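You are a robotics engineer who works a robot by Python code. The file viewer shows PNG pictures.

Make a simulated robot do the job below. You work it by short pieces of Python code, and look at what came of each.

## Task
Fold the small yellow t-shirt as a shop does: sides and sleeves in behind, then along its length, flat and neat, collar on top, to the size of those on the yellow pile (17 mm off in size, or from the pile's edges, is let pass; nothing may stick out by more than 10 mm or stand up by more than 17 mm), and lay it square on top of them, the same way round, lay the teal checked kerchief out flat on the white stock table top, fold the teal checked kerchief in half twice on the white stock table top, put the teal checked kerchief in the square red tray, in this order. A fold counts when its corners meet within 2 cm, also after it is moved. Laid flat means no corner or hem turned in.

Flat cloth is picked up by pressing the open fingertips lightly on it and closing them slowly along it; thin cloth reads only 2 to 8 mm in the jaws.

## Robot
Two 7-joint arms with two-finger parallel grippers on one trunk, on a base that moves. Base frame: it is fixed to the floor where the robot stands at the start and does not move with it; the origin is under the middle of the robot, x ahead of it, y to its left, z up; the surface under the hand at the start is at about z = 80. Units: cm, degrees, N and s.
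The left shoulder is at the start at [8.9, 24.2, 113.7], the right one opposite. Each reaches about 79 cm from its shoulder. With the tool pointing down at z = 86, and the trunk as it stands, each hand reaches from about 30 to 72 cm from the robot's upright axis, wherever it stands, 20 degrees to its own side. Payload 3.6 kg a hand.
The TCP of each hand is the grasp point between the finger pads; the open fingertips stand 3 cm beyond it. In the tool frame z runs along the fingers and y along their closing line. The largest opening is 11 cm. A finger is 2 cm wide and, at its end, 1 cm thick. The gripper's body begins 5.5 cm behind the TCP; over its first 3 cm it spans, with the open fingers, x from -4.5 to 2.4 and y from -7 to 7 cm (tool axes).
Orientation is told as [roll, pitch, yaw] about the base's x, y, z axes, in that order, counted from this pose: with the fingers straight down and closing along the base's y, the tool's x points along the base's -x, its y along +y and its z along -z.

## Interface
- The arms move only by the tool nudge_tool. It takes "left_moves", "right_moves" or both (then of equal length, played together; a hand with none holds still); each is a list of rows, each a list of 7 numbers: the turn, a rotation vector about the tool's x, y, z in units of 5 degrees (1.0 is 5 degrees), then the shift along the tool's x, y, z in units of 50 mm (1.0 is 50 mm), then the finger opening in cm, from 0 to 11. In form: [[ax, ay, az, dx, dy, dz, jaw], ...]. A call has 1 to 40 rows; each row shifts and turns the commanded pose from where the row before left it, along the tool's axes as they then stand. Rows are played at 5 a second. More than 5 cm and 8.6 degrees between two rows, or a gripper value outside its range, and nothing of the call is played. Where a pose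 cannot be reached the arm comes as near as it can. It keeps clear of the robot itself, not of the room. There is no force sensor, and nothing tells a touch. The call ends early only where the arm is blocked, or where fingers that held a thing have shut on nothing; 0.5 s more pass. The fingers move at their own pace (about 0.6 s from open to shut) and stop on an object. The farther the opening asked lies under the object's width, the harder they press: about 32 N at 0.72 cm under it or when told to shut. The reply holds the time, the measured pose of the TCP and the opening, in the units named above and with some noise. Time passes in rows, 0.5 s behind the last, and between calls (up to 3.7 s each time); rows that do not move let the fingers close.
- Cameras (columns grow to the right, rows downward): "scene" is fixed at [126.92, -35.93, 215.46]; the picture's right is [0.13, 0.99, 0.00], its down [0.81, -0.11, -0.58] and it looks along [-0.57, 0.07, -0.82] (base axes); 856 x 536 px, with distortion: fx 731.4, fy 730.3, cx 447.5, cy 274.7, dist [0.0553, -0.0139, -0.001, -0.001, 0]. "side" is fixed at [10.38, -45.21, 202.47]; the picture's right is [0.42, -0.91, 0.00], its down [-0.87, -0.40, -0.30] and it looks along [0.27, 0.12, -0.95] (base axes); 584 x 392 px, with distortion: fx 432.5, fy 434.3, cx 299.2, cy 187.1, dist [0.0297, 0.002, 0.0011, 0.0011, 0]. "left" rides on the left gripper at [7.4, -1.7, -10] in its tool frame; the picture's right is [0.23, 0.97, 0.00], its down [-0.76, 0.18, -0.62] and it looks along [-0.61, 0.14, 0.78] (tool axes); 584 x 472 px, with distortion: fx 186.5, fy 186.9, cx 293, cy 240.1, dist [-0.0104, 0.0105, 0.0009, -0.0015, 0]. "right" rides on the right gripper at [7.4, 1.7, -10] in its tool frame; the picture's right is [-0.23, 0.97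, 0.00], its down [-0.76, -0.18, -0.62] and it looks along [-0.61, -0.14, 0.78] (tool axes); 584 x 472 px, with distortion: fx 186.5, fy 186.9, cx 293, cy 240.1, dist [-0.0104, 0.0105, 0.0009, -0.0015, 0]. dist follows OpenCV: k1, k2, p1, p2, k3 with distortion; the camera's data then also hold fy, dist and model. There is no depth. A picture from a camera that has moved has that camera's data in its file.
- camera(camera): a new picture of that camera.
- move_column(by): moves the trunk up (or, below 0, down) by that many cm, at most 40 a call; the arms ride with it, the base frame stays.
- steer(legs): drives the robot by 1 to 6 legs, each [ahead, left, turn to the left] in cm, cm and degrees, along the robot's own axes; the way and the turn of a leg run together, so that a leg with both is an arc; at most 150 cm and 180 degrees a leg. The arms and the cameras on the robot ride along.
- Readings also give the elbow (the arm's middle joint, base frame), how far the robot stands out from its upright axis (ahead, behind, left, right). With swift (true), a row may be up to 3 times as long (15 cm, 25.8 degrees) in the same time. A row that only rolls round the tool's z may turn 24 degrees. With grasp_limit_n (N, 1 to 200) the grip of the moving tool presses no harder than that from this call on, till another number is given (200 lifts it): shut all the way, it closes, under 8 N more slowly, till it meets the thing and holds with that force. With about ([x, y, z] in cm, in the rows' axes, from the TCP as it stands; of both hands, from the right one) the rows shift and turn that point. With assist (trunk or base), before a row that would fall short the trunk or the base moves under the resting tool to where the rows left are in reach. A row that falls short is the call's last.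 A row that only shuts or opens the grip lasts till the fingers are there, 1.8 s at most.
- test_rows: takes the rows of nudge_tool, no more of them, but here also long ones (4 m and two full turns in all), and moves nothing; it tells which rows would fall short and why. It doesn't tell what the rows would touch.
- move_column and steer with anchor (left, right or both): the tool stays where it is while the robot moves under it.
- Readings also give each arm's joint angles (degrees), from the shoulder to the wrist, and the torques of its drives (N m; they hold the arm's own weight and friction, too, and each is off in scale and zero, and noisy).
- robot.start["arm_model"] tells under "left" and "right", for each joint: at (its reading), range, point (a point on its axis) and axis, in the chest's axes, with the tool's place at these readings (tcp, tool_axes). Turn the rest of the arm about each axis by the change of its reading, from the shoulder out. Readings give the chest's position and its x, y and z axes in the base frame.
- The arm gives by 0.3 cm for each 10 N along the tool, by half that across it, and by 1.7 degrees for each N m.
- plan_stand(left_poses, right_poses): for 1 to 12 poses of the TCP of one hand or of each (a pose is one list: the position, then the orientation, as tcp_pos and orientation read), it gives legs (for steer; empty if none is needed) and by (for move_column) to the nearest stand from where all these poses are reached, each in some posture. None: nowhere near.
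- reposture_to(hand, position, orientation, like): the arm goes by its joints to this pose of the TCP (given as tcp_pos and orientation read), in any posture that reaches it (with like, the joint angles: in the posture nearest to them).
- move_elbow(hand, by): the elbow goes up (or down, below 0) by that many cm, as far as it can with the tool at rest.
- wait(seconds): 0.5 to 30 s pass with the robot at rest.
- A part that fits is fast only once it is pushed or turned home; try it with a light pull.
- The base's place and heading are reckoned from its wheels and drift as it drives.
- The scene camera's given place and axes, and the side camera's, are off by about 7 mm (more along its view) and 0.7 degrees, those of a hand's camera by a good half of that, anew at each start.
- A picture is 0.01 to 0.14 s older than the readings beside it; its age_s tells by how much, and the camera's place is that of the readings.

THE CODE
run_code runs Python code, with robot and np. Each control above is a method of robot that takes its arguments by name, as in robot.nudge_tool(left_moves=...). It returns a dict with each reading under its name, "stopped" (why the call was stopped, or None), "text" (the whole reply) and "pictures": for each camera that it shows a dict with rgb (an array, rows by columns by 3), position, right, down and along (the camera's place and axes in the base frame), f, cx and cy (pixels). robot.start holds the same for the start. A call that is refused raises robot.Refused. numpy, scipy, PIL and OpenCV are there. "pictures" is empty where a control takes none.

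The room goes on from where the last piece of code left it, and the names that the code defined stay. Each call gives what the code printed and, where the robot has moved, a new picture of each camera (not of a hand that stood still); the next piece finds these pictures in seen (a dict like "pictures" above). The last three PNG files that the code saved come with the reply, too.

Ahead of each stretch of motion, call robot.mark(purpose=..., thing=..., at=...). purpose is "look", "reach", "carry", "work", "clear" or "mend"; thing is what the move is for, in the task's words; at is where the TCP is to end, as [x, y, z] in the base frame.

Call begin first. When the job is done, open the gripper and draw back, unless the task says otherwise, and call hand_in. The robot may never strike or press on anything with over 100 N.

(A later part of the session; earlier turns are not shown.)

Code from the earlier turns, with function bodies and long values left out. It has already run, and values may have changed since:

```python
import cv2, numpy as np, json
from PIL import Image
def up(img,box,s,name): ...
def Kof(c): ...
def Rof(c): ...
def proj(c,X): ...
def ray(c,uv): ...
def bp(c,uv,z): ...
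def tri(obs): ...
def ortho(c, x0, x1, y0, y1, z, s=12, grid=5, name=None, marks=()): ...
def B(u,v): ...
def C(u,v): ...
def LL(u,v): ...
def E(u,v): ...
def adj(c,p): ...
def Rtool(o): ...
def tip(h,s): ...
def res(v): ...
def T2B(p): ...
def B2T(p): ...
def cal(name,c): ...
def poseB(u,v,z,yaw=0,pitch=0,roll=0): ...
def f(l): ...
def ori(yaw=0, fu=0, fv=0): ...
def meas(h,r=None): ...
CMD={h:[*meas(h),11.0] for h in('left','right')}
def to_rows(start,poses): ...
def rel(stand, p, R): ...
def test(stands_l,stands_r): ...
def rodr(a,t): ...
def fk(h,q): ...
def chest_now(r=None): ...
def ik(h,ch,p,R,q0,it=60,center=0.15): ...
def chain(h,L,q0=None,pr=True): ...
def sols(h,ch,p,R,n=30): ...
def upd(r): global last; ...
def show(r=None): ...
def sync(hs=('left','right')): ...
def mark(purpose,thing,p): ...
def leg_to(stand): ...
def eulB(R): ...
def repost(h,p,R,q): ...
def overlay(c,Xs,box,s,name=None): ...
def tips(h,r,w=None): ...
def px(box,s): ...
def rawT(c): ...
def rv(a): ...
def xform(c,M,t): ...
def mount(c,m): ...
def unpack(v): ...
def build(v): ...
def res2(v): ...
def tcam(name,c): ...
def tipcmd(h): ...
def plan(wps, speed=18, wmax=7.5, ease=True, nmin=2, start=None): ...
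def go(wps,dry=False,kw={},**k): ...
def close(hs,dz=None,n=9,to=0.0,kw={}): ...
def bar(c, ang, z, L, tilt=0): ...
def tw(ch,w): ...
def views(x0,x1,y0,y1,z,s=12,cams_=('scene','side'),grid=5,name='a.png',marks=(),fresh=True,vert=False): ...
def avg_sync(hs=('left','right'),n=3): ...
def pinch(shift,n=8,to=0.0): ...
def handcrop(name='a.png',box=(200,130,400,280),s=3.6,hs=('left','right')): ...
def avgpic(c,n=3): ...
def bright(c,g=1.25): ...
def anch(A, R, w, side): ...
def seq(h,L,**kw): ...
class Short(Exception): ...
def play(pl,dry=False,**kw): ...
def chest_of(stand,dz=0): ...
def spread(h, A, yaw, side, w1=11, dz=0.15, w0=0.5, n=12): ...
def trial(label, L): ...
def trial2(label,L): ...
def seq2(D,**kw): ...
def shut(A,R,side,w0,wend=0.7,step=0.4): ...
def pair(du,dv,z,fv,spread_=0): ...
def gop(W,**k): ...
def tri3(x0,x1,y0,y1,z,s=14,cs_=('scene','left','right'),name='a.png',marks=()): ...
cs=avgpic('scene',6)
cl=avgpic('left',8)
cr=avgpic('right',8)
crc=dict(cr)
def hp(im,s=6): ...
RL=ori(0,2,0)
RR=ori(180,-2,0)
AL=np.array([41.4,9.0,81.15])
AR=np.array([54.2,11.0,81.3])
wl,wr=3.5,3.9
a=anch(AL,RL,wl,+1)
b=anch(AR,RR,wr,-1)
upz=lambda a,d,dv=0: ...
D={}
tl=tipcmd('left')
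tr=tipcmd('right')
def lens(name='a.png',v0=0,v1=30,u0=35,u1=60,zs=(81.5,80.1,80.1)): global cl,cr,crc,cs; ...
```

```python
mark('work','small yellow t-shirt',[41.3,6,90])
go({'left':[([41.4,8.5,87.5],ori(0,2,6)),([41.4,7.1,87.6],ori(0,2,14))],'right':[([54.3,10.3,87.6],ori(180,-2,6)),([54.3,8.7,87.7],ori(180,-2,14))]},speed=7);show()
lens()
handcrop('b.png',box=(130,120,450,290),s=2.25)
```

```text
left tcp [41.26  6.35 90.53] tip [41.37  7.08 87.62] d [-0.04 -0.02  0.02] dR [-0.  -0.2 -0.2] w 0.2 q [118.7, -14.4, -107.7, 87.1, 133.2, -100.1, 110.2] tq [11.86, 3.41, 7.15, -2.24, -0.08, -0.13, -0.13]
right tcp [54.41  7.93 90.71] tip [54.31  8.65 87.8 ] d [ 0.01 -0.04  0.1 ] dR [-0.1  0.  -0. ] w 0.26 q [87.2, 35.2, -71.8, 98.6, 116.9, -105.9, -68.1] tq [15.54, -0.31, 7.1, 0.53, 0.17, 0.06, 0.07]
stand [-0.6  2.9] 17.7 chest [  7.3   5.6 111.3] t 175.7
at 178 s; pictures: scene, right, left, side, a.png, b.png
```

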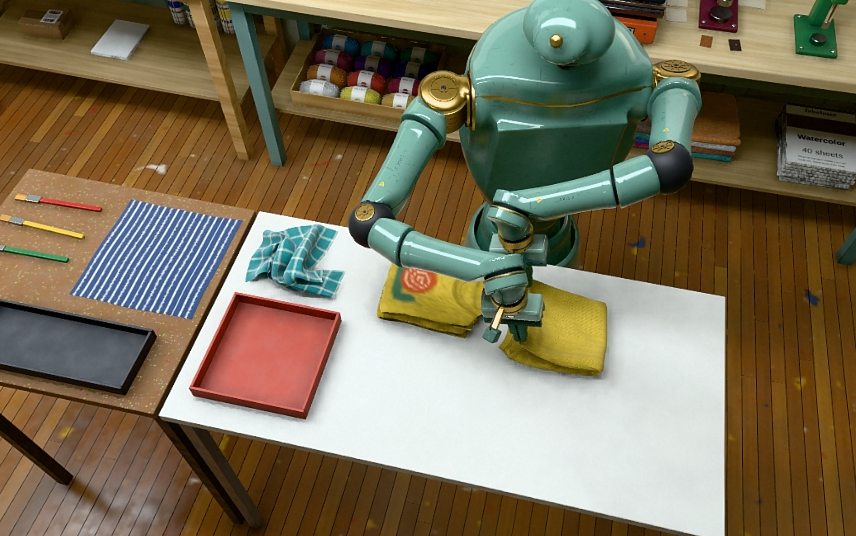

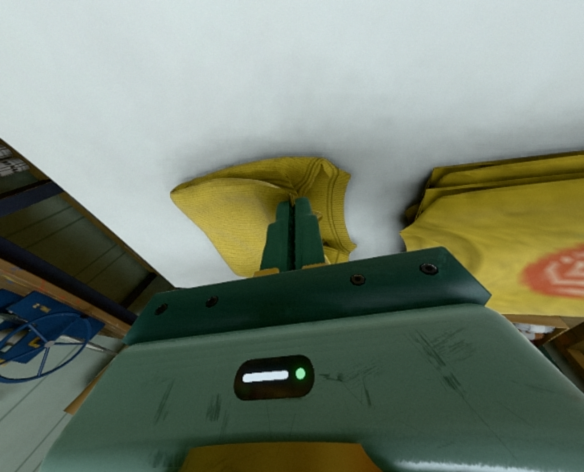

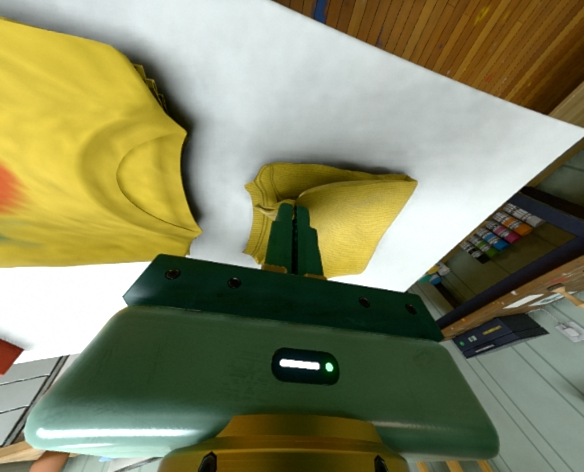

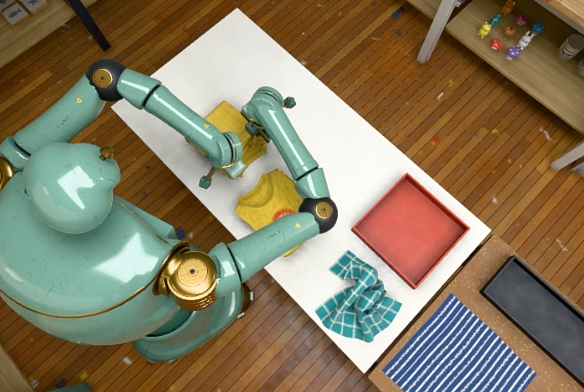

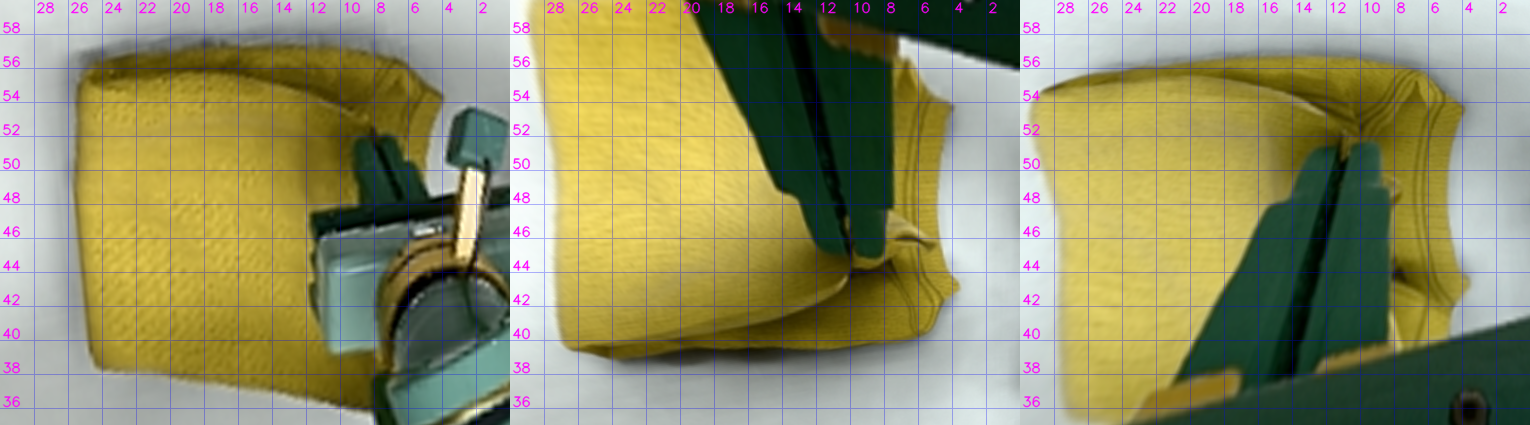

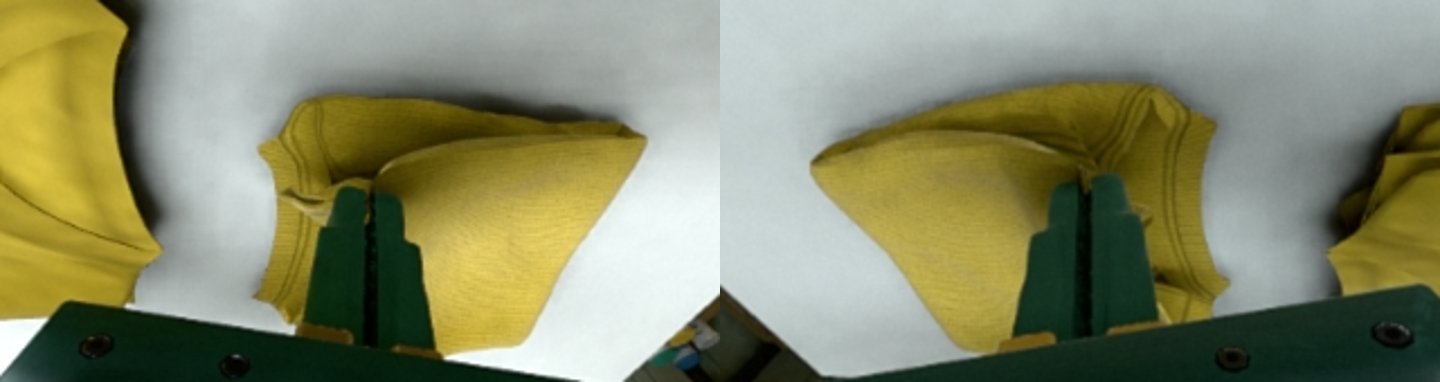

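```python
mark('work','small yellow t-shirt',[41.2,5.5,85])
go({'left':[([41.35,6.7,85.0],ori(0,2,17)),([41.2,6.3,82.2],ori(0,2,17))],'right':[([54.35,8.1,85.1],ori(180,-2,17)),([54.4,7.7,82.3],ori(180,-2,17))]},speed=8)
mark('clear','small yellow t-shirt',[41.3,4,90])
D={}
for h,yaw,fu,side,dz in(('left',0,2,+1,0),('right',180,-2,-1,0.1)):
    t=tipcmd(h);A=t+np.array([0,0.15,0]);L=[]
    for dv,z,fv,w in[(0,82.2,12,1.2),(0,82.1,6,2.0),(-0.5,82.0,1,2.4),(-1.3,81.9,0,2.4),(-2.2,82.1,0,2.4),(-2.8,83.4,0,2.6),(-2.6,85.6,0,3.0),(-1.4,87.8,0,3.3),(1.0,89.3,0,3.6)]:
        L.append(anch([A[0],A[1]+dv,z+dz],ori(yaw,fu,fv),w,side))
    D[h]=L
seq2(D)
mark('reach','small yellow t-shirt',[41,23,92])
go({'left':[([41.0,14,91],),([40.8,21,90],None,4.5)],'right':[([54.2,15,91],),([54.0,22,90],None,4.5)]},speed=18);show()
lens(zs=(81.5,81.5,81.5))
handcrop('b.png',box=(130,100,450,290),s=2.25)
```

```text
left tcp [40.72 21.01 92.99] tip [40.81 21.01 89.99] d [ 0.03  0.01 -0.01] dR [ 0.   0.3 -0.1] w 4.39 q [116.3, 21.2, -102.4, 110.1, 125.7, -93.5, 97.1] tq [13.99, 0.63, 7.73, -1.09, 0.04, -0.15, -0.07]
right tcp [54.12 22.01 92.99] tip [54.02 22.   89.99] d [ 0.02  0.01 -0.01] dR [-0.3 -0.1 -0.1] w 4.36 q [99.6, 1.3, -81.3, 61.5, 125.1, -119.2, -61.9] tq [17.1, -0.85, 6.16, 0.46, -0.03, 0.01, 0.02]
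stand [-0.6  2.9] 17.7 chest [  7.3   5.6 111.2] t 183.7
at 184 s; pictures: scene, right, left, side, a.png, b.png
```

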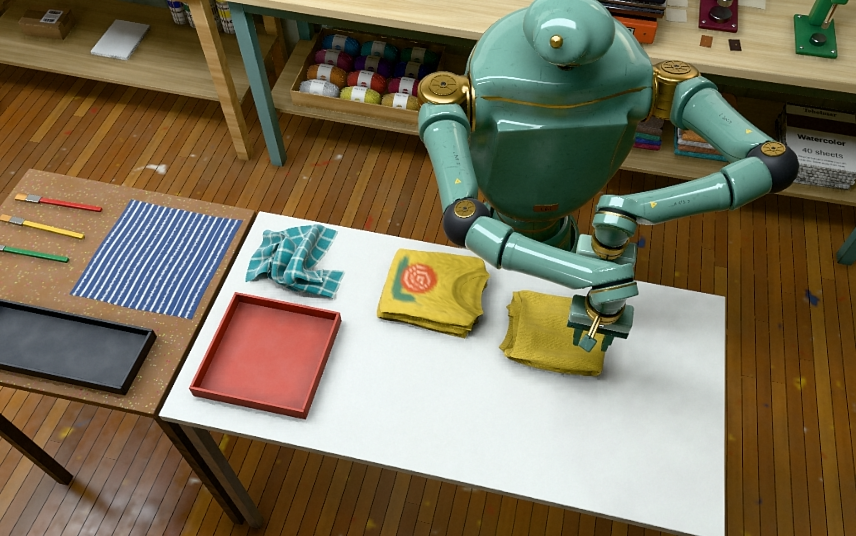

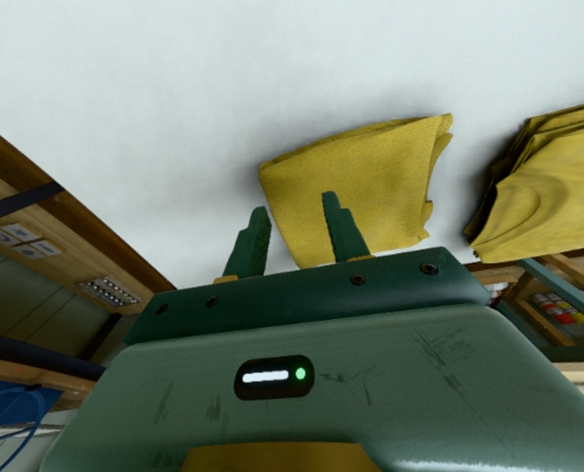

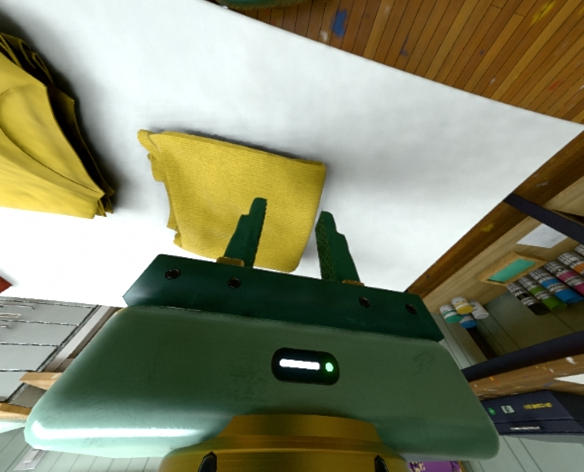

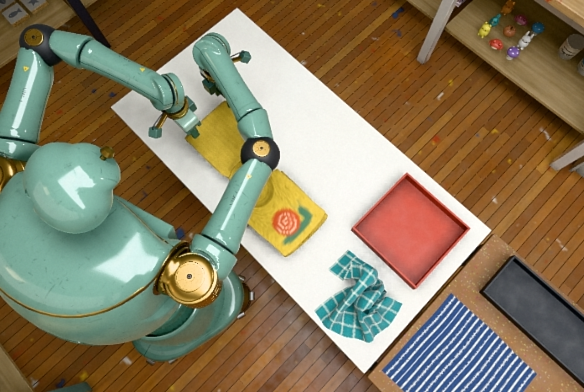

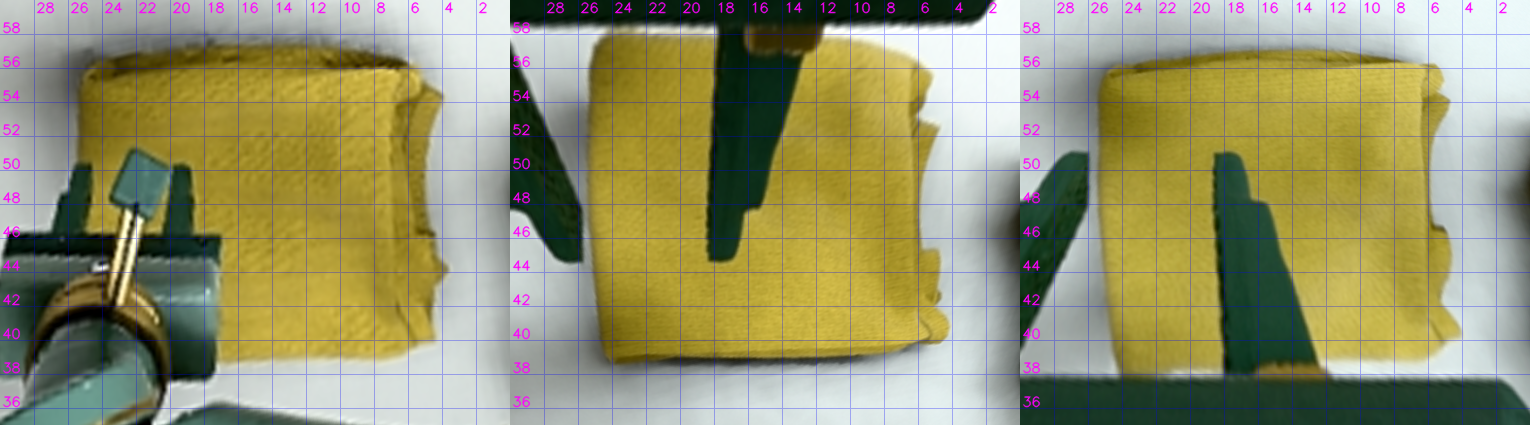

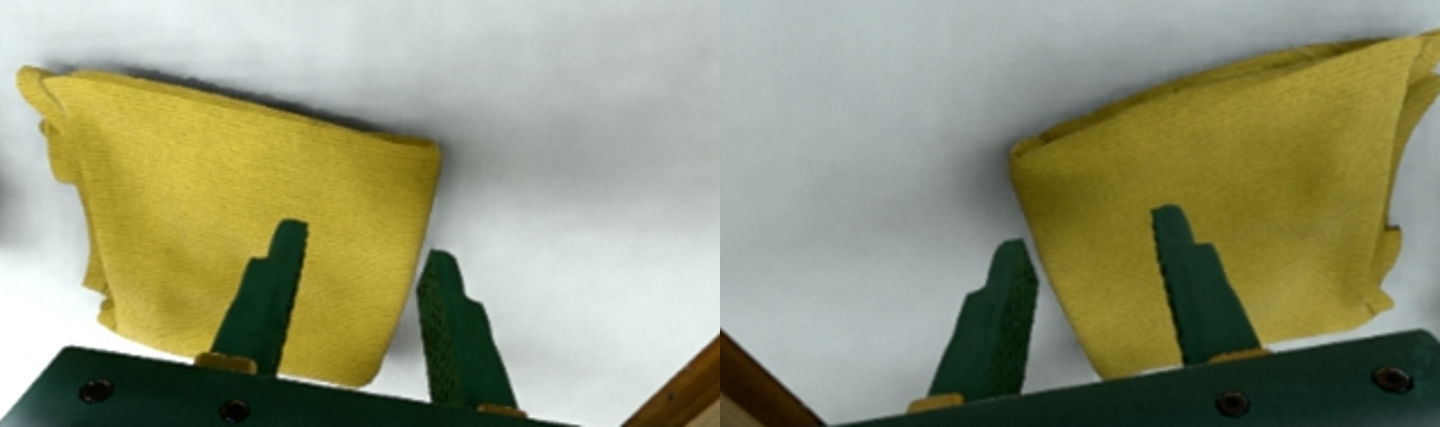

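```python
def trial3(label,L,pr=False):
    out=[]
    for h,i,yaw,lean in(('left',2,0,2),('right',3,180,-2)):
        o=chain(h,[tw(chest_of(x[0],x[1]),(x[i],ori(yaw,lean,x[4]))) for x in L],None,pr=pr)
        out.append((h[0],[(int(x[2]) if x[1]<.2 else -float(round(x[1],1))) for x in o],[int(x[0][3]) for x in o]))
    print(label,out)
S0=(-0.6,2.9,17.7)
print(chest_of(S0,-3)[0],chest_now()[0])
for S,dz in[((-2,-27,12),-3),((-2,-22,5),-3),((-2,-20,0),-3),((-3,-24,10),-3),((-3,-24,10),0),((-3,-18,-5),-3),((-4,-30,15),-3)]:
    L=[(S0,-3,(40.7,22.5,81),(53.7,24,81),-18),(S0,-3,(40,18,92),(53,19,92),-5),(S0,-3,(39,14,101),(52,15,101),0),
       (S,dz,(37,3,102),(50,4,102),10),(S,dz,(37,-4,100),(50,-3,100),30),(S,dz,(37,-12,94),(50,-11,94),40),(S,dz,(37,-20,85),(50,-19,85),45),(S,dz,(37,-25,86),(50,-24,86),40)]
    trial3(str((S,dz)),L)
```

```text
[  7.24040399   5.40219209 111.08      ] [  7.32865054   5.59315486 111.18      ]
((-2, -27, 12), -3) [('l', [34, 32, 19, 15, 13, 11, 1, -2.1], [109, 111, 104, 118, 115, 103, 82, 75]), ('r', [-10.5, -37.7, -38.6, -10.2, 25, 45, 39, 35], [2, 2, 2, 15, 72, 96, 104, 108])]
((-2, -22, 5), -3) [('l', [34, 32, 19, 13, 9, 7, 1, -3.0], [109, 111, 104, 124, 117, 102, 78, 70]), ('r', [-10.5, -37.7, -38.6, -19.9, -59.4, -65.3, -76.0, -78.3], [2, 2, 2, 2, 2, 2, 2, 2])]
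((-2, -20, 0), -3) [('l', [34, 32, 19, 11, 7, 5, 2, -1.1], [109, 111, 104, 128, 120, 104, 79, 71]), ('r', [-10.5, -37.7, -38.6, -23.9, -58.9, -64.5, -75.2, -77.3], [2, 2, 2, 2, 2, 2, 2, 2])]
((-3, -24, 10), -3) [('l', [34, 32, 19, 15, 11, 9, -0.5, -5.1], [109, 111, 104, 117, 112, 98, 75, 67]), ('r', [-10.5, -37.7, -38.6, -15.2, -38.8, -62.0, -74.6, -73.8], [2, 2, 2, 3, 2, 2, 2, 2])]
((-3, -24, 10), 0) [('l', [34, 32, 19, 21, 17, 14, -0.4, -5.3], [109, 111, 104, 117, 111, 96, 70, 63]), ('r', [-10.5, -37.7, -38.6, -13.3, -44.9, -70.9, -78.3, -78.5], [2, 2, 2, 6, 2, 2, 2, 2])]
((-3, -18, -5), -3) [('l', [34, 32, 19, 10, 6, 3, 4, 0], [109, 111, 104, 130, 120, 104, 79, 69]), ('r', [-10.5, -37.7, -38.6, -25.5, -58.6, -63.9, -74.4, -76.4], [2, 2, 2, 2, 2, 2, 2, 2])]
((-4, -30, 15), -3) [('l', [34, 32, 19, 18, 17, 15, 3, -0.9], [109, 111, 104, 110, 109, 100, 80, 74]), ('r', [-10.5, -37.7, -38.6, -9.9, 22, 42, 44, 39], [2, 2, 2, 22, 63, 90, 99, 104])]
at 184 s; pictures: none, as the robot has not moved
```

```python
def marg(S,dz,poses,q0s=None):
    ch=chest_of(S,dz);res_={}
    for h,i,yaw,lean,q0 in(('left',0,0,2,[110,15,-104,100,120,-92,100]),('right',1,180,-2,[90,20,-80,85,115,-112,-64])):
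        ms=[];es=[]
        for P in poses:
            _,p,R=tw(ch,(P[i],ori(yaw,lean,P[2])))
            q,e,mg,el=ik(h,ch,p,R,q0,it=40);ms.append(int(mg) if e<.25 else -round(float(e),1));es.append(int(q[3]))
        res_[h[0]]=(ms,es)
    return res_
pick=[((40.7,23.5,80.5),(53.7,25,80.6),-16),((40,19,92),(53,20,92),-5),((39,12,100),(52,13,100),0),((38,6,101),(51,7,101),5)]
for S,dz in[(S0,-3),(S0,-8),((0,3,28),-3),((0,8,18),-3),((2,3,22),-6),((0,-3,35),-3),((0,-10,45),-5)]:
    print(S,dz,marg(S,dz,pick))
lay=[((37,3,102),(50,4,102),10),((37,-5,99),(50,-4,99),30),((37,-13,93),(50,-12,93),38),((37,-20,85),(50,-19,85),40),((37,-24,87),(50,-23,87),30)]
print()
for S,dz in[((-4,-30,15),-3),((-2,-27,12),-3),((-2,-20,0),-3),((-2,-22,0),-3),((-2,-16,-10),-3),((-2,-12,-15),-3),((-2,-8,-22),-3),((-2,-25,5),-3),((-2,-25,5),-7)]:
    print(S,dz,marg(S,dz,lay))
```

```text
(-0.6, 2.9, 17.7) -3 {'l': ([34, 32, 21, 16], [109, 111, 103, 94]), 'r': ([-2.5, 24, 19, 19], [19, 63, 84, 98])}
(-0.6, 2.9, 17.7) -8 {'l': ([27, 27, 12, 7], [116, 114, 102, 92]), 'r': ([0, 21, 10, 10], [25, 68, 85, 99])}
(0, 3, 28) -3 {'l': ([43, 32, 18, 5], [99, 101, 93, 84]), 'r': ([22, 28, 17, 16], [49, 82, 98, 111])}
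(0, 8, 18) -3 {'l': ([33, 34, 21, 8], [110, 109, 97, 86]), 'r': ([14, 28, 17, 17], [45, 79, 94, 106])}
(2, 3, 22) -6 {'l': ([28, 29, 15, 10], [115, 114, 104, 94]), 'r': ([14, 23, 12, 12], [49, 80, 96, 109])}
(0, -3, 35) -3 {'l': ([39, 31, 19, 7], [88, 94, 90, 84]), 'r': ([20, 28, 17, 17], [38, 78, 96, 110])}
(0, -10, 45) -5 {'l': ([29, 24, 15, 6], [72, 81, 80, 79]), 'r': ([25, 25, 14, 14], [35, 76, 95, 110])}

(-4, -30, 15) -3 {'l': ([18, 18, 17, 6, 6], [110, 109, 99, 84, 84]), 'r': ([-15.6, 24, 43, 44, 42], [2, 67, 91, 99, 101])}
(-2, -27, 12) -3 {'l': ([16, 14, 13, 5, 5], [118, 114, 103, 86, 86]), 'r': ([-17.0, 26, 44, 40, 37], [2, 75, 96, 103, 106])}
(-2, -20, 0) -3 {'l': ([11, 8, 7, 6, 6], [128, 119, 103, 84, 84]), 'r': ([-23.1, 19, 37, 48, 46], [2, 71, 90, 95, 97])}
(-2, -22, 0) -3 {'l': ([11, 10, 9, 8, 9], [129, 121, 107, 89, 89]), 'r': ([-24.5, 16, 34, 45, 48], [2, 66, 87, 93, 95])}
(-2, -16, -10) -3 {'l': ([7, 5, 4, 8, 11], [135, 123, 106, 86, 86]), 'r': ([-22.1, 11, 28, 38, 41], [14, 62, 80, 84, 86])}
(-2, -12, -15) -3 {'l': ([6, 3, 1, 5, 11], [137, 122, 103, 82, 81]), 'r': ([-22.7, 10, 25, 35, 38], [15, 60, 76, 78, 80])}
(-2, -8, -22) -3 {'l': ([4, 0, -0.4, 3, 9], [139, 122, 102, 79, 79]), 'r': ([-24.3, 6, 20, 28, 30], [17, 53, 67, 67, 69])}
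(-2, -25, 5) -3 {'l': ([13, 12, 11, 8, 9], [125, 120, 107, 90, 90]), 'r': ([-13.7, 18, 37, 46, 44], [19, 68, 90, 97, 99])}
(-2, -25, 5) -7 {'l': ([5, 5, 4, 7, 9], [124, 120, 109, 94, 93]), 'r': ([-20.6, 19, 37, 40, 39], [4, 70, 94, 103, 104])}
at 184 s; pictures: none, as the robot has not moved
```

```python
pick=[((40.7,23.5,80.5),(53.7,25,80.6),-16),((40.7,24,100.5),(53.7,25,100.5),8)]
lay=[((37,-9,95.5),(50,-8,95.5),25),((37,-20.4,85),(50,-19.4,85),35),((37,-24,86),(50,-23,86),25)]
for H in(10,18,26,34):
  for dz in(-3,0):
    for au in(2.5,):
      for av in(10,6,2,-2,-6):
        A=(au,av,H);Bs=(au-3.7,av-28,H)
        a=marg(A,dz,pick)
        if min(a['r'][0])<0: continue
        b=marg(Bs,dz,lay)
        print(A,dz,'pick l',a['l'][0],'r',a['r'],'lay l',b['l'][0],'r',b['r'][0])
```

```text
(2.5, 10, 10) -3 pick l [20, 16] r ([5, 25], [42, 71]) lay l [13, -3.8, -3.7] r [44, 34, 33]
(2.5, 10, 10) 0 pick l [24, 22] r ([0, 24], [29, 69]) lay l [19, -3.9, -3.7] r [44, 39, 37]
(2.5, 10, 18) -3 pick l [28, 17] r ([21, 26], [61, 83]) lay l [13, -11.7, -11.9] r [37, 26, 25]
(2.5, 6, 18) -3 pick l [27, 17] r ([11, 28], [45, 74]) lay l [17, -5.4, -5.3] r [43, 28, 27]
(2.5, 10, 18) 0 pick l [33, 22] r ([18, 31], [54, 82]) lay l [12, -12.0, -12.1] r [40, 31, 29]
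(2.5, 6, 18) 0 pick l [32, 23] r ([6, 30], [34, 72]) lay l [19, -5.3, -5.2] r [46, 33, 31]
(2.5, 10, 26) -3 pick l [37, 17] r ([35, 24], [76, 94]) lay l [4, -18.8, -19.1] r [29, 19, 18]
(2.5, 6, 26) -3 pick l [36, 18] r ([27, 26], [64, 86]) lay l [11, -12.9, -13.1] r [34, 21, 19]
(2.5, 2, 26) -3 pick l [35, 19] r ([17, 28], [48, 77]) lay l [17, -6.8, -6.8] r [40, 23, 22]
(2.5, 10, 26) 0 pick l [38, 23] r ([33, 30], [69, 93]) lay l [4, -19.2, -19.4] r [31, 24, 22]
(2.5, 6, 26) 0 pick l [40, 24] r ([24, 31], [56, 84]) lay l [11, -13.0, -13.1] r [36, 25, 23]
(2.5, 2, 26) 0 pick l [40, 25] r ([12, 33], [36, 75]) lay l [17, -6.7, -6.6] r [42, 28, 26]
(2.5, 10, 34) -3 pick l [28, 15] r ([36, 23], [87, 103]) lay l [-3.5, -25.2, -25.5] r [21, 14, 13]
(2.5, 6, 34) -3 pick l [33, 19] r ([36, 25], [77, 96]) lay l [2, -19.7, -20.0] r [25, 15, 13]
(2.5, 2, 34) -3 pick l [39, 20] r ([33, 26], [65, 88]) lay l [8, -14.1, -14.3] r [31, 17, 15]
(2.5, -2, 34) -3 pick l [43, 21] r ([23, 28], [50, 78]) lay l [14, -8.3, -8.4] r [37, 19, 18]
(2.5, -6, 34) -3 pick l [47, 22] r ([5, 31], [16, 67]) lay l [21, -2.3, -2.3] r [45, 23, 22]
(2.5, 10, 34) 0 pick l [27, 15] r ([41, 28], [82, 102]) lay l [-3.4, -25.6, -25.9] r [23, 18, 16]
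(2.5, 6, 34) 0 pick l [33, 21] r ([39, 30], [71, 95]) lay l [2, -20.0, -20.1] r [28, 19, 17]
(2.5, 2, 34) 0 pick l [38, 25] r ([30, 31], [58, 87]) lay l [8, -14.1, -14.3] r [33, 21, 19]
(2.5, -2, 34) 0 pick l [42, 26] r ([19, 33], [39, 77]) lay l [14, -8.1, -8.2] r [40, 24, 22]
at 184 s; pictures: none, as the robot has not moved
```

```python
print(marg((0,8,18),-3,[((40.7,24,80.5),(53.7,25.5,80.6),-11),((40.7,22.5,80.7),(53.7,24,80.8),-16),((40.7,31,100.5),(53.7,32,100.5),15)]))
print(marg((-4,-26.5,18),-3,[((36.7,-3.5,100.5),(49.7,-2.5,100.5),15)]+lay))
mark('reach','small yellow t-shirt',[40.7,24.7,83.5])
upd(robot.steer(legs=[leg_to((0,7.5,18))]));sync();CMD['left'][2]=4.4;CMD['right'][2]=4.4;show()
AL=np.array([40.7,22.0,80.85]);AR=np.array([53.7,23.4,81.0])
a=anch(AL,ori(0,2,-10),4.3,-1);b=anch(AR,ori(180,-2,-10),4.3,+1)
go({'left':[upz(a,3.2)],'right':[upz(b,3.2)]},speed=12);show()
lens(zs=(81.5,81,81),v0=12,v1=32)
handcrop('b.png',box=(200,130,400,280),s=3.6)
```

```text
{'l': ([33, 33, 18], [110, 110, 107]), 'r': ([18, 17, 23], [51, 50, 61])}
{'l': ([18, 20, 0, 1], [107, 101, 76, 77]), 'r': ([23, 41, 38, 37], [61, 86, 105, 106])}
left tcp [41.17 25.69 92.99] tip [41.28 25.69 89.99] d [0. 0. 0.] dR [0. 0. 0.] w 4.39 q [116.4, 21.4, -102.4, 110.5, 125.2, -93.2, 97.4] tq [13.71, 0.95, 8.01, -2.17, -0.04, -0.09, -0.08]
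right tcp [54.58 26.72 93.04] tip [54.48 26.71 90.04] d [0. 0. 0.] dR [0. 0. 0.] w 4.36 q [99.6, 1.4, -81.3, 61.9, 125.1, -119.2, -61.8] tq [17.56, -0.67, 5.96, 0.34, 0.0, -0.05, 0.04]
stand [-0.3  7.6] 17.9 chest [  7.9  10.2 111.2] t 185.2
left tcp [40.69 24.67 86.62] tip [40.79 24.16 83.67] d [ 0.09  0.03 -0.01] dR [ 0.1  0.1 -0.1] w 4.39 q [103.9, 25.5, -101.2, 111.8, 112.5, -82.6, 91.6] tq [13.33, 0.61, 8.09, 0.58, 0.02, 0.23, -0.06]
right tcp [53.82 26.06 86.74] tip [53.73 25.54 83.79] d [ 0.03  0.02 -0.04] dR [-0.1 -0.2  0.1] w 4.36 q [95.1, -4.2, -86.9, 54.3, 123.1, -122.3, -61.6] tq [17.28, -1.09, 5.34, 0.43, -0.1, -0.12, 0.05]
stand [-0.3  7.6] 17.9 chest [  7.9  10.2 111.2] t 186.5
at 187 s; pictures: scene, right, left, side, a.png, b.png
```

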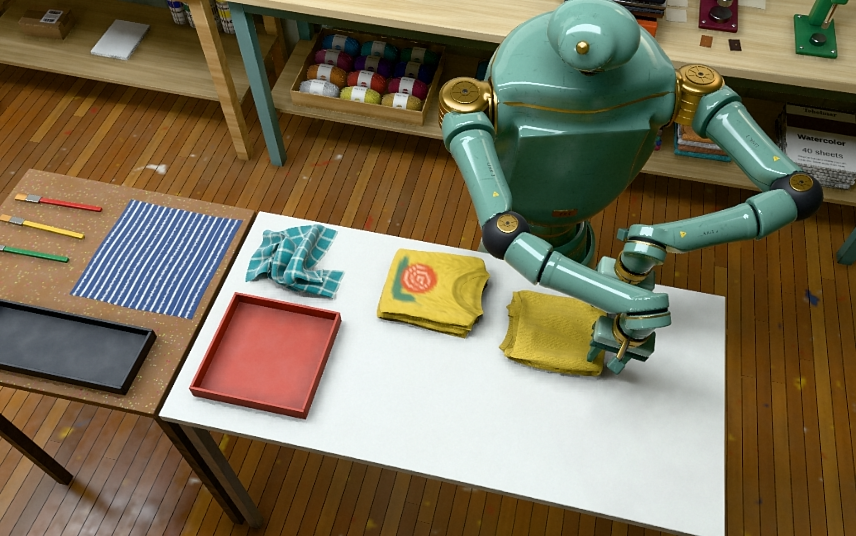

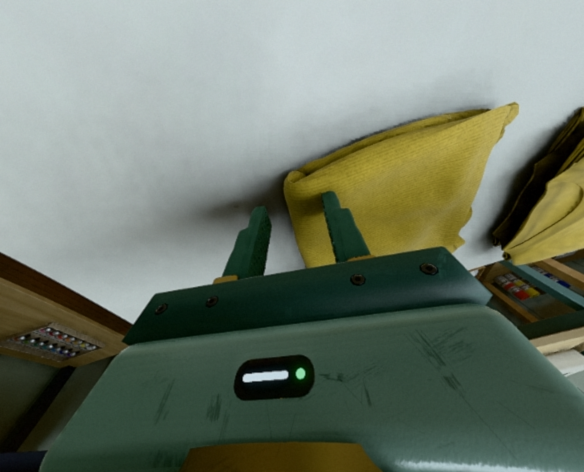

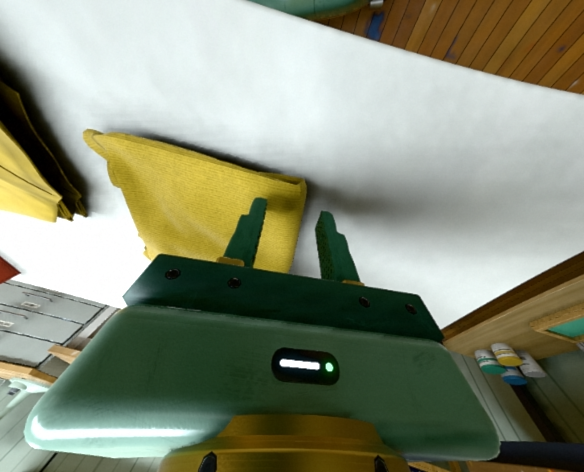

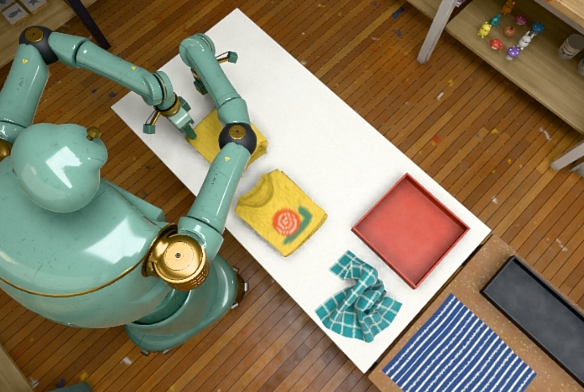

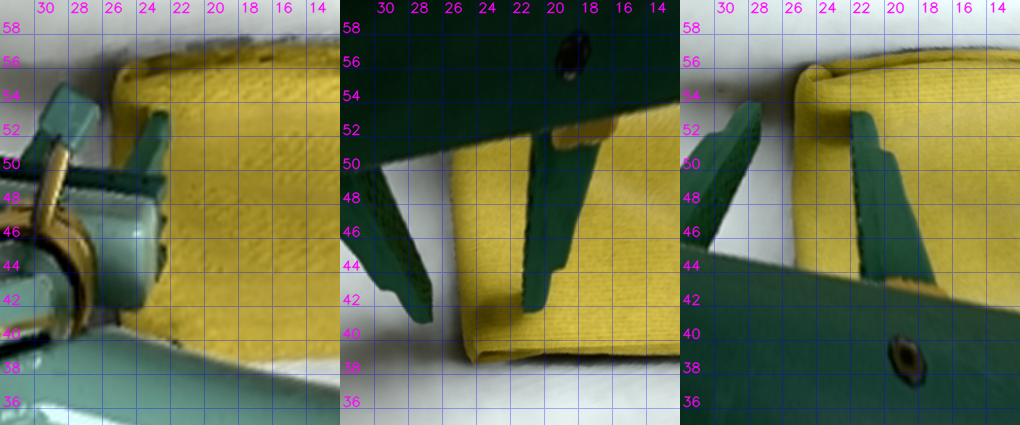

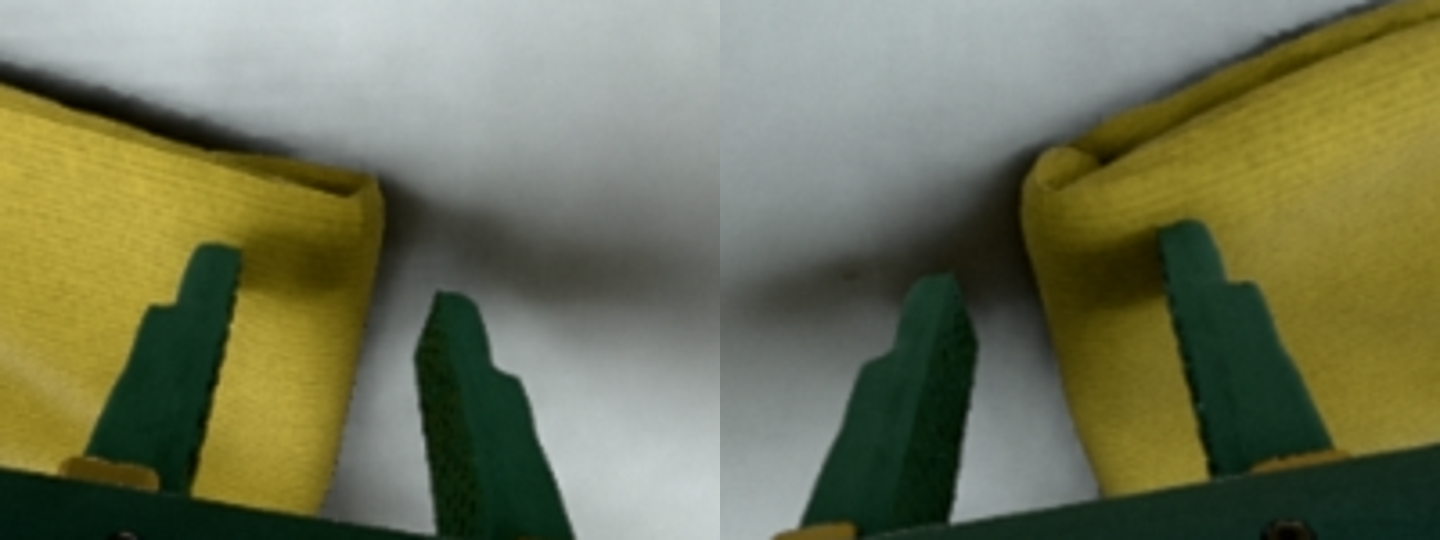

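```python
mark('reach','small yellow t-shirt',[40.7,24.7,83.4])
go({'left':[a],'right':[b]},speed=6);show()
handcrop('b.png',box=(200,130,400,280),s=3.6)
```

```text
left tcp [40.58 24.67 83.5 ] tip [40.69 24.15 80.55] d [-0.02  0.03  0.07] dR [ 0.1 -0.   0. ] w 4.39 q [100.0, 25.2, -102.7, 110.5, 107.4, -80.4, 90.8] tq [13.15, 1.26, 8.08, 1.13, 0.06, 0.05, -0.07]
right tcp [53.8  26.07 83.64] tip [53.7  25.54 80.69] d [0.   0.04 0.06] dR [-0.2 -0.1  0.1] w 4.36 q [91.6, -5.1, -87.0, 51.9, 118.2, -118.9, -64.8] tq [16.04, -1.98, 4.73, 0.09, -0.04, 0.03, 0.05]
stand [-0.3  7.6] 17.9 chest [  7.9  10.2 111.2] t 188.0
at 188 s; pictures: scene, right, left, side, b.png
```

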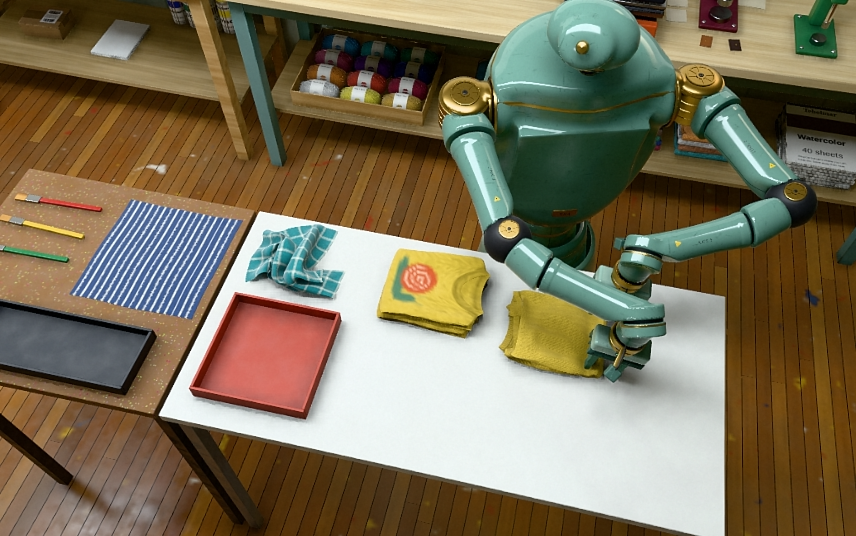

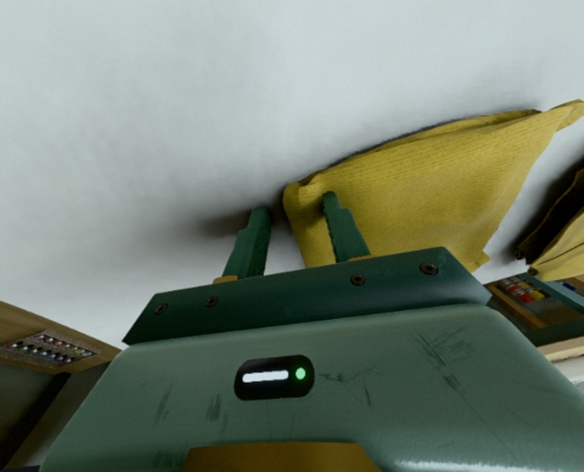

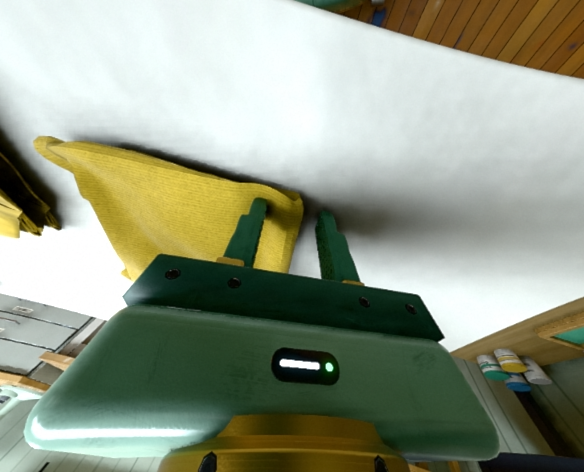

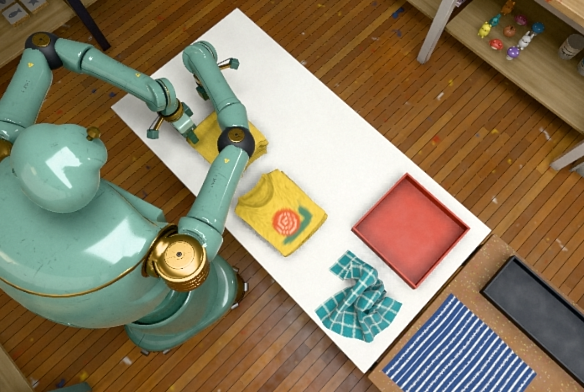

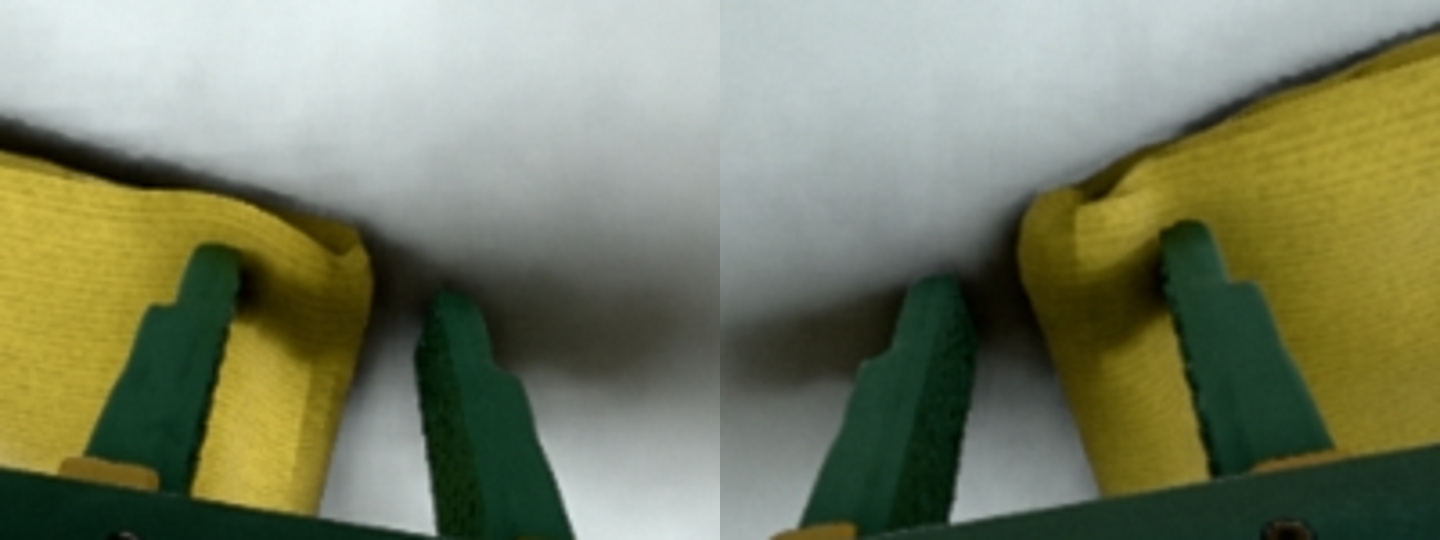

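```python
mark('work','small yellow t-shirt',[40.7,23,83.5])
AL=np.array([40.7,22.0,80.62]);AR=np.array([53.7,23.4,80.77])
def rowsp(ws):
    D={}
    for h,yaw,fu,A,side in(('left',0,2,AL,-1),('right',180,-2,AR,+1)):
        D[h]=[anch(A,ori(yaw,fu,-min(15,np.degrees(np.arcsin(min(1,0.62/w))))),w,side) for w in ws]
    return D
seq2(rowsp([3.9,3.5,3.1]));show()
handcrop('a.png',box=(200,130,400,280),s=3.6)
```

```text
left tcp [40.63 24.24 83.37] tip [40.73 23.64 80.43] d [0.03 0.12 0.12] dR [0.  0.1 0. ] w 3.07 q [99.1, 25.3, -102.1, 110.2, 107.1, -79.3, 89.9] tq [11.97, -0.12, 7.8, 0.57, 0.02, 0.26, -0.05]
right tcp [53.73 25.64 83.59] tip [53.64 25.04 80.65] d [-0.07  0.12  0.19] dR [ 0.  -0.3 -0. ] w 3.07 q [91.7, -4.9, -87.7, 52.3, 119.0, -120.2, -63.6] tq [15.43, -1.53, 4.3, -0.21, -0.1, -0.14, 0.0]
stand [-0.3  7.6] 17.9 chest [  7.9  10.2 111.2] t 189.1
at 189 s; pictures: scene, right, left, side, a.png
```

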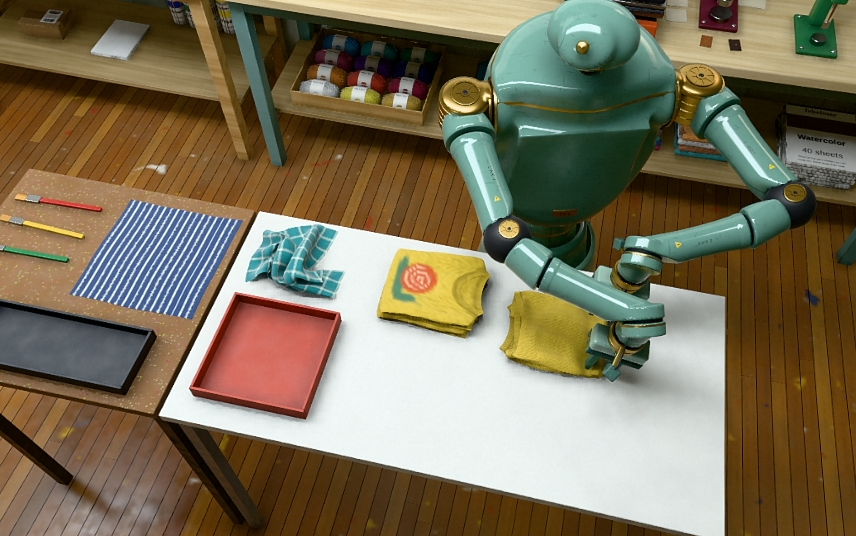

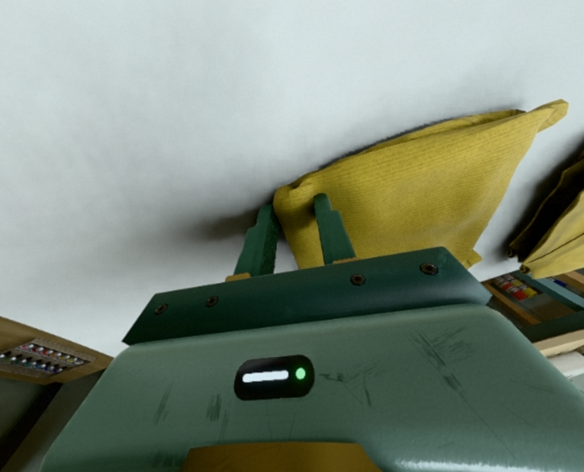

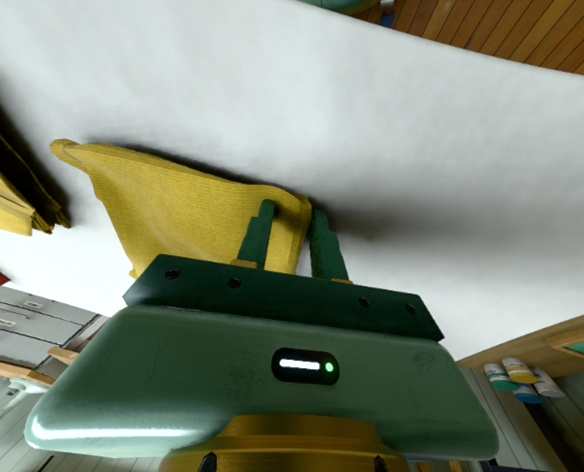

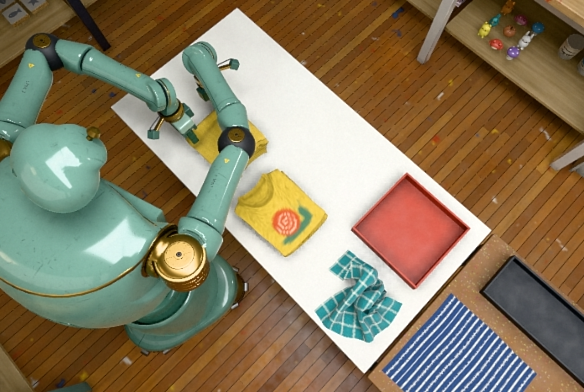

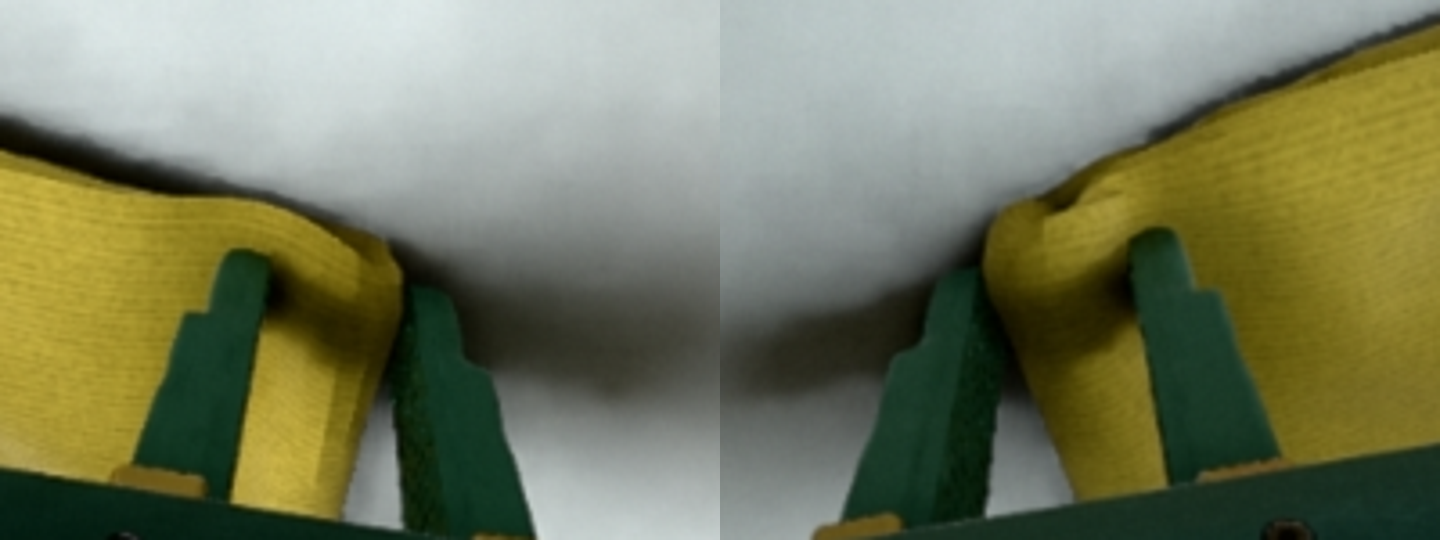

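```python
D=rowsp([2.7,2.3,1.9,1.5,1.1,0.8])
for h in D: D[h][-1]=D[h][-1][:2]+(0,)
seq2(D);show()
mark('carry','small yellow t-shirt',[40.7,23,89])
tl=tipcmd('left');tr=tipcmd('right')
go({'left':[(tl+[0,0,5.5],ori(0,2,-12))],'right':[(tr+[0,0,5.5],ori(180,-2,-12))]},speed=9);show()
handcrop('a.png',box=(170,110,470,280),s=2.4)
up(avgpic('scene',2)['rgb'],(480,250,680,400),5,'b.png')
```

```text
left tcp [40.61 23.25 83.59] tip [40.71 22.46 80.7 ] d [0.01 0.09 0.18] dR [-0.2 -0.   0.2] w 0.69 q [97.5, 26.0, -100.4, 110.4, 106.6, -76.7, 88.3] tq [11.73, -0.41, 7.23, 1.65, 0.22, 0.33, -0.07]
right tcp [53.79 24.73 83.8 ] tip [53.68 23.96 80.9 ] d [-0.01  0.17  0.24] dR [ 0.   0.1 -0. ] w 0.82 q [92.3, -5.7, -88.9, 50.6, 122.1, -124.4, -62.1] tq [14.33, 0.16, 3.44, -0.28, -0.28, -0.32, 0.04]
stand [-0.3  7.6] 17.9 chest [  7.8  10.2 111.2] t 190.6
left tcp [40.66 23.08 88.94] tip [40.75 22.45 86.01] d [ 0.06  0.07 -0.01] dR [-0.1  0.1 -0.3] w 0.66 q [105.9, 24.5, -99.3, 112.0, 115.8, -82.4, 92.1] tq [13.17, 1.67, 8.87, 0.57, 0.21, 0.22, -0.11]
right tcp [53.83 24.39 89.07] tip [53.72 23.76 86.14] d [ 0.03 -0.02 -0.03] dR [-0.1  0.1  0. ] w 0.79 q [97.7, -1.4, -87.2, 58.5, 129.1, -127.8, -56.8] tq [17.12, -1.38, 5.6, -0.48, -0.03, -0.27, 0.05]
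stand [-0.3  7.6] 17.9 chest [  7.9  10.2 111.2] t 192.4
at 193 s; pictures: scene, right, left, side, a.png, b.png
```

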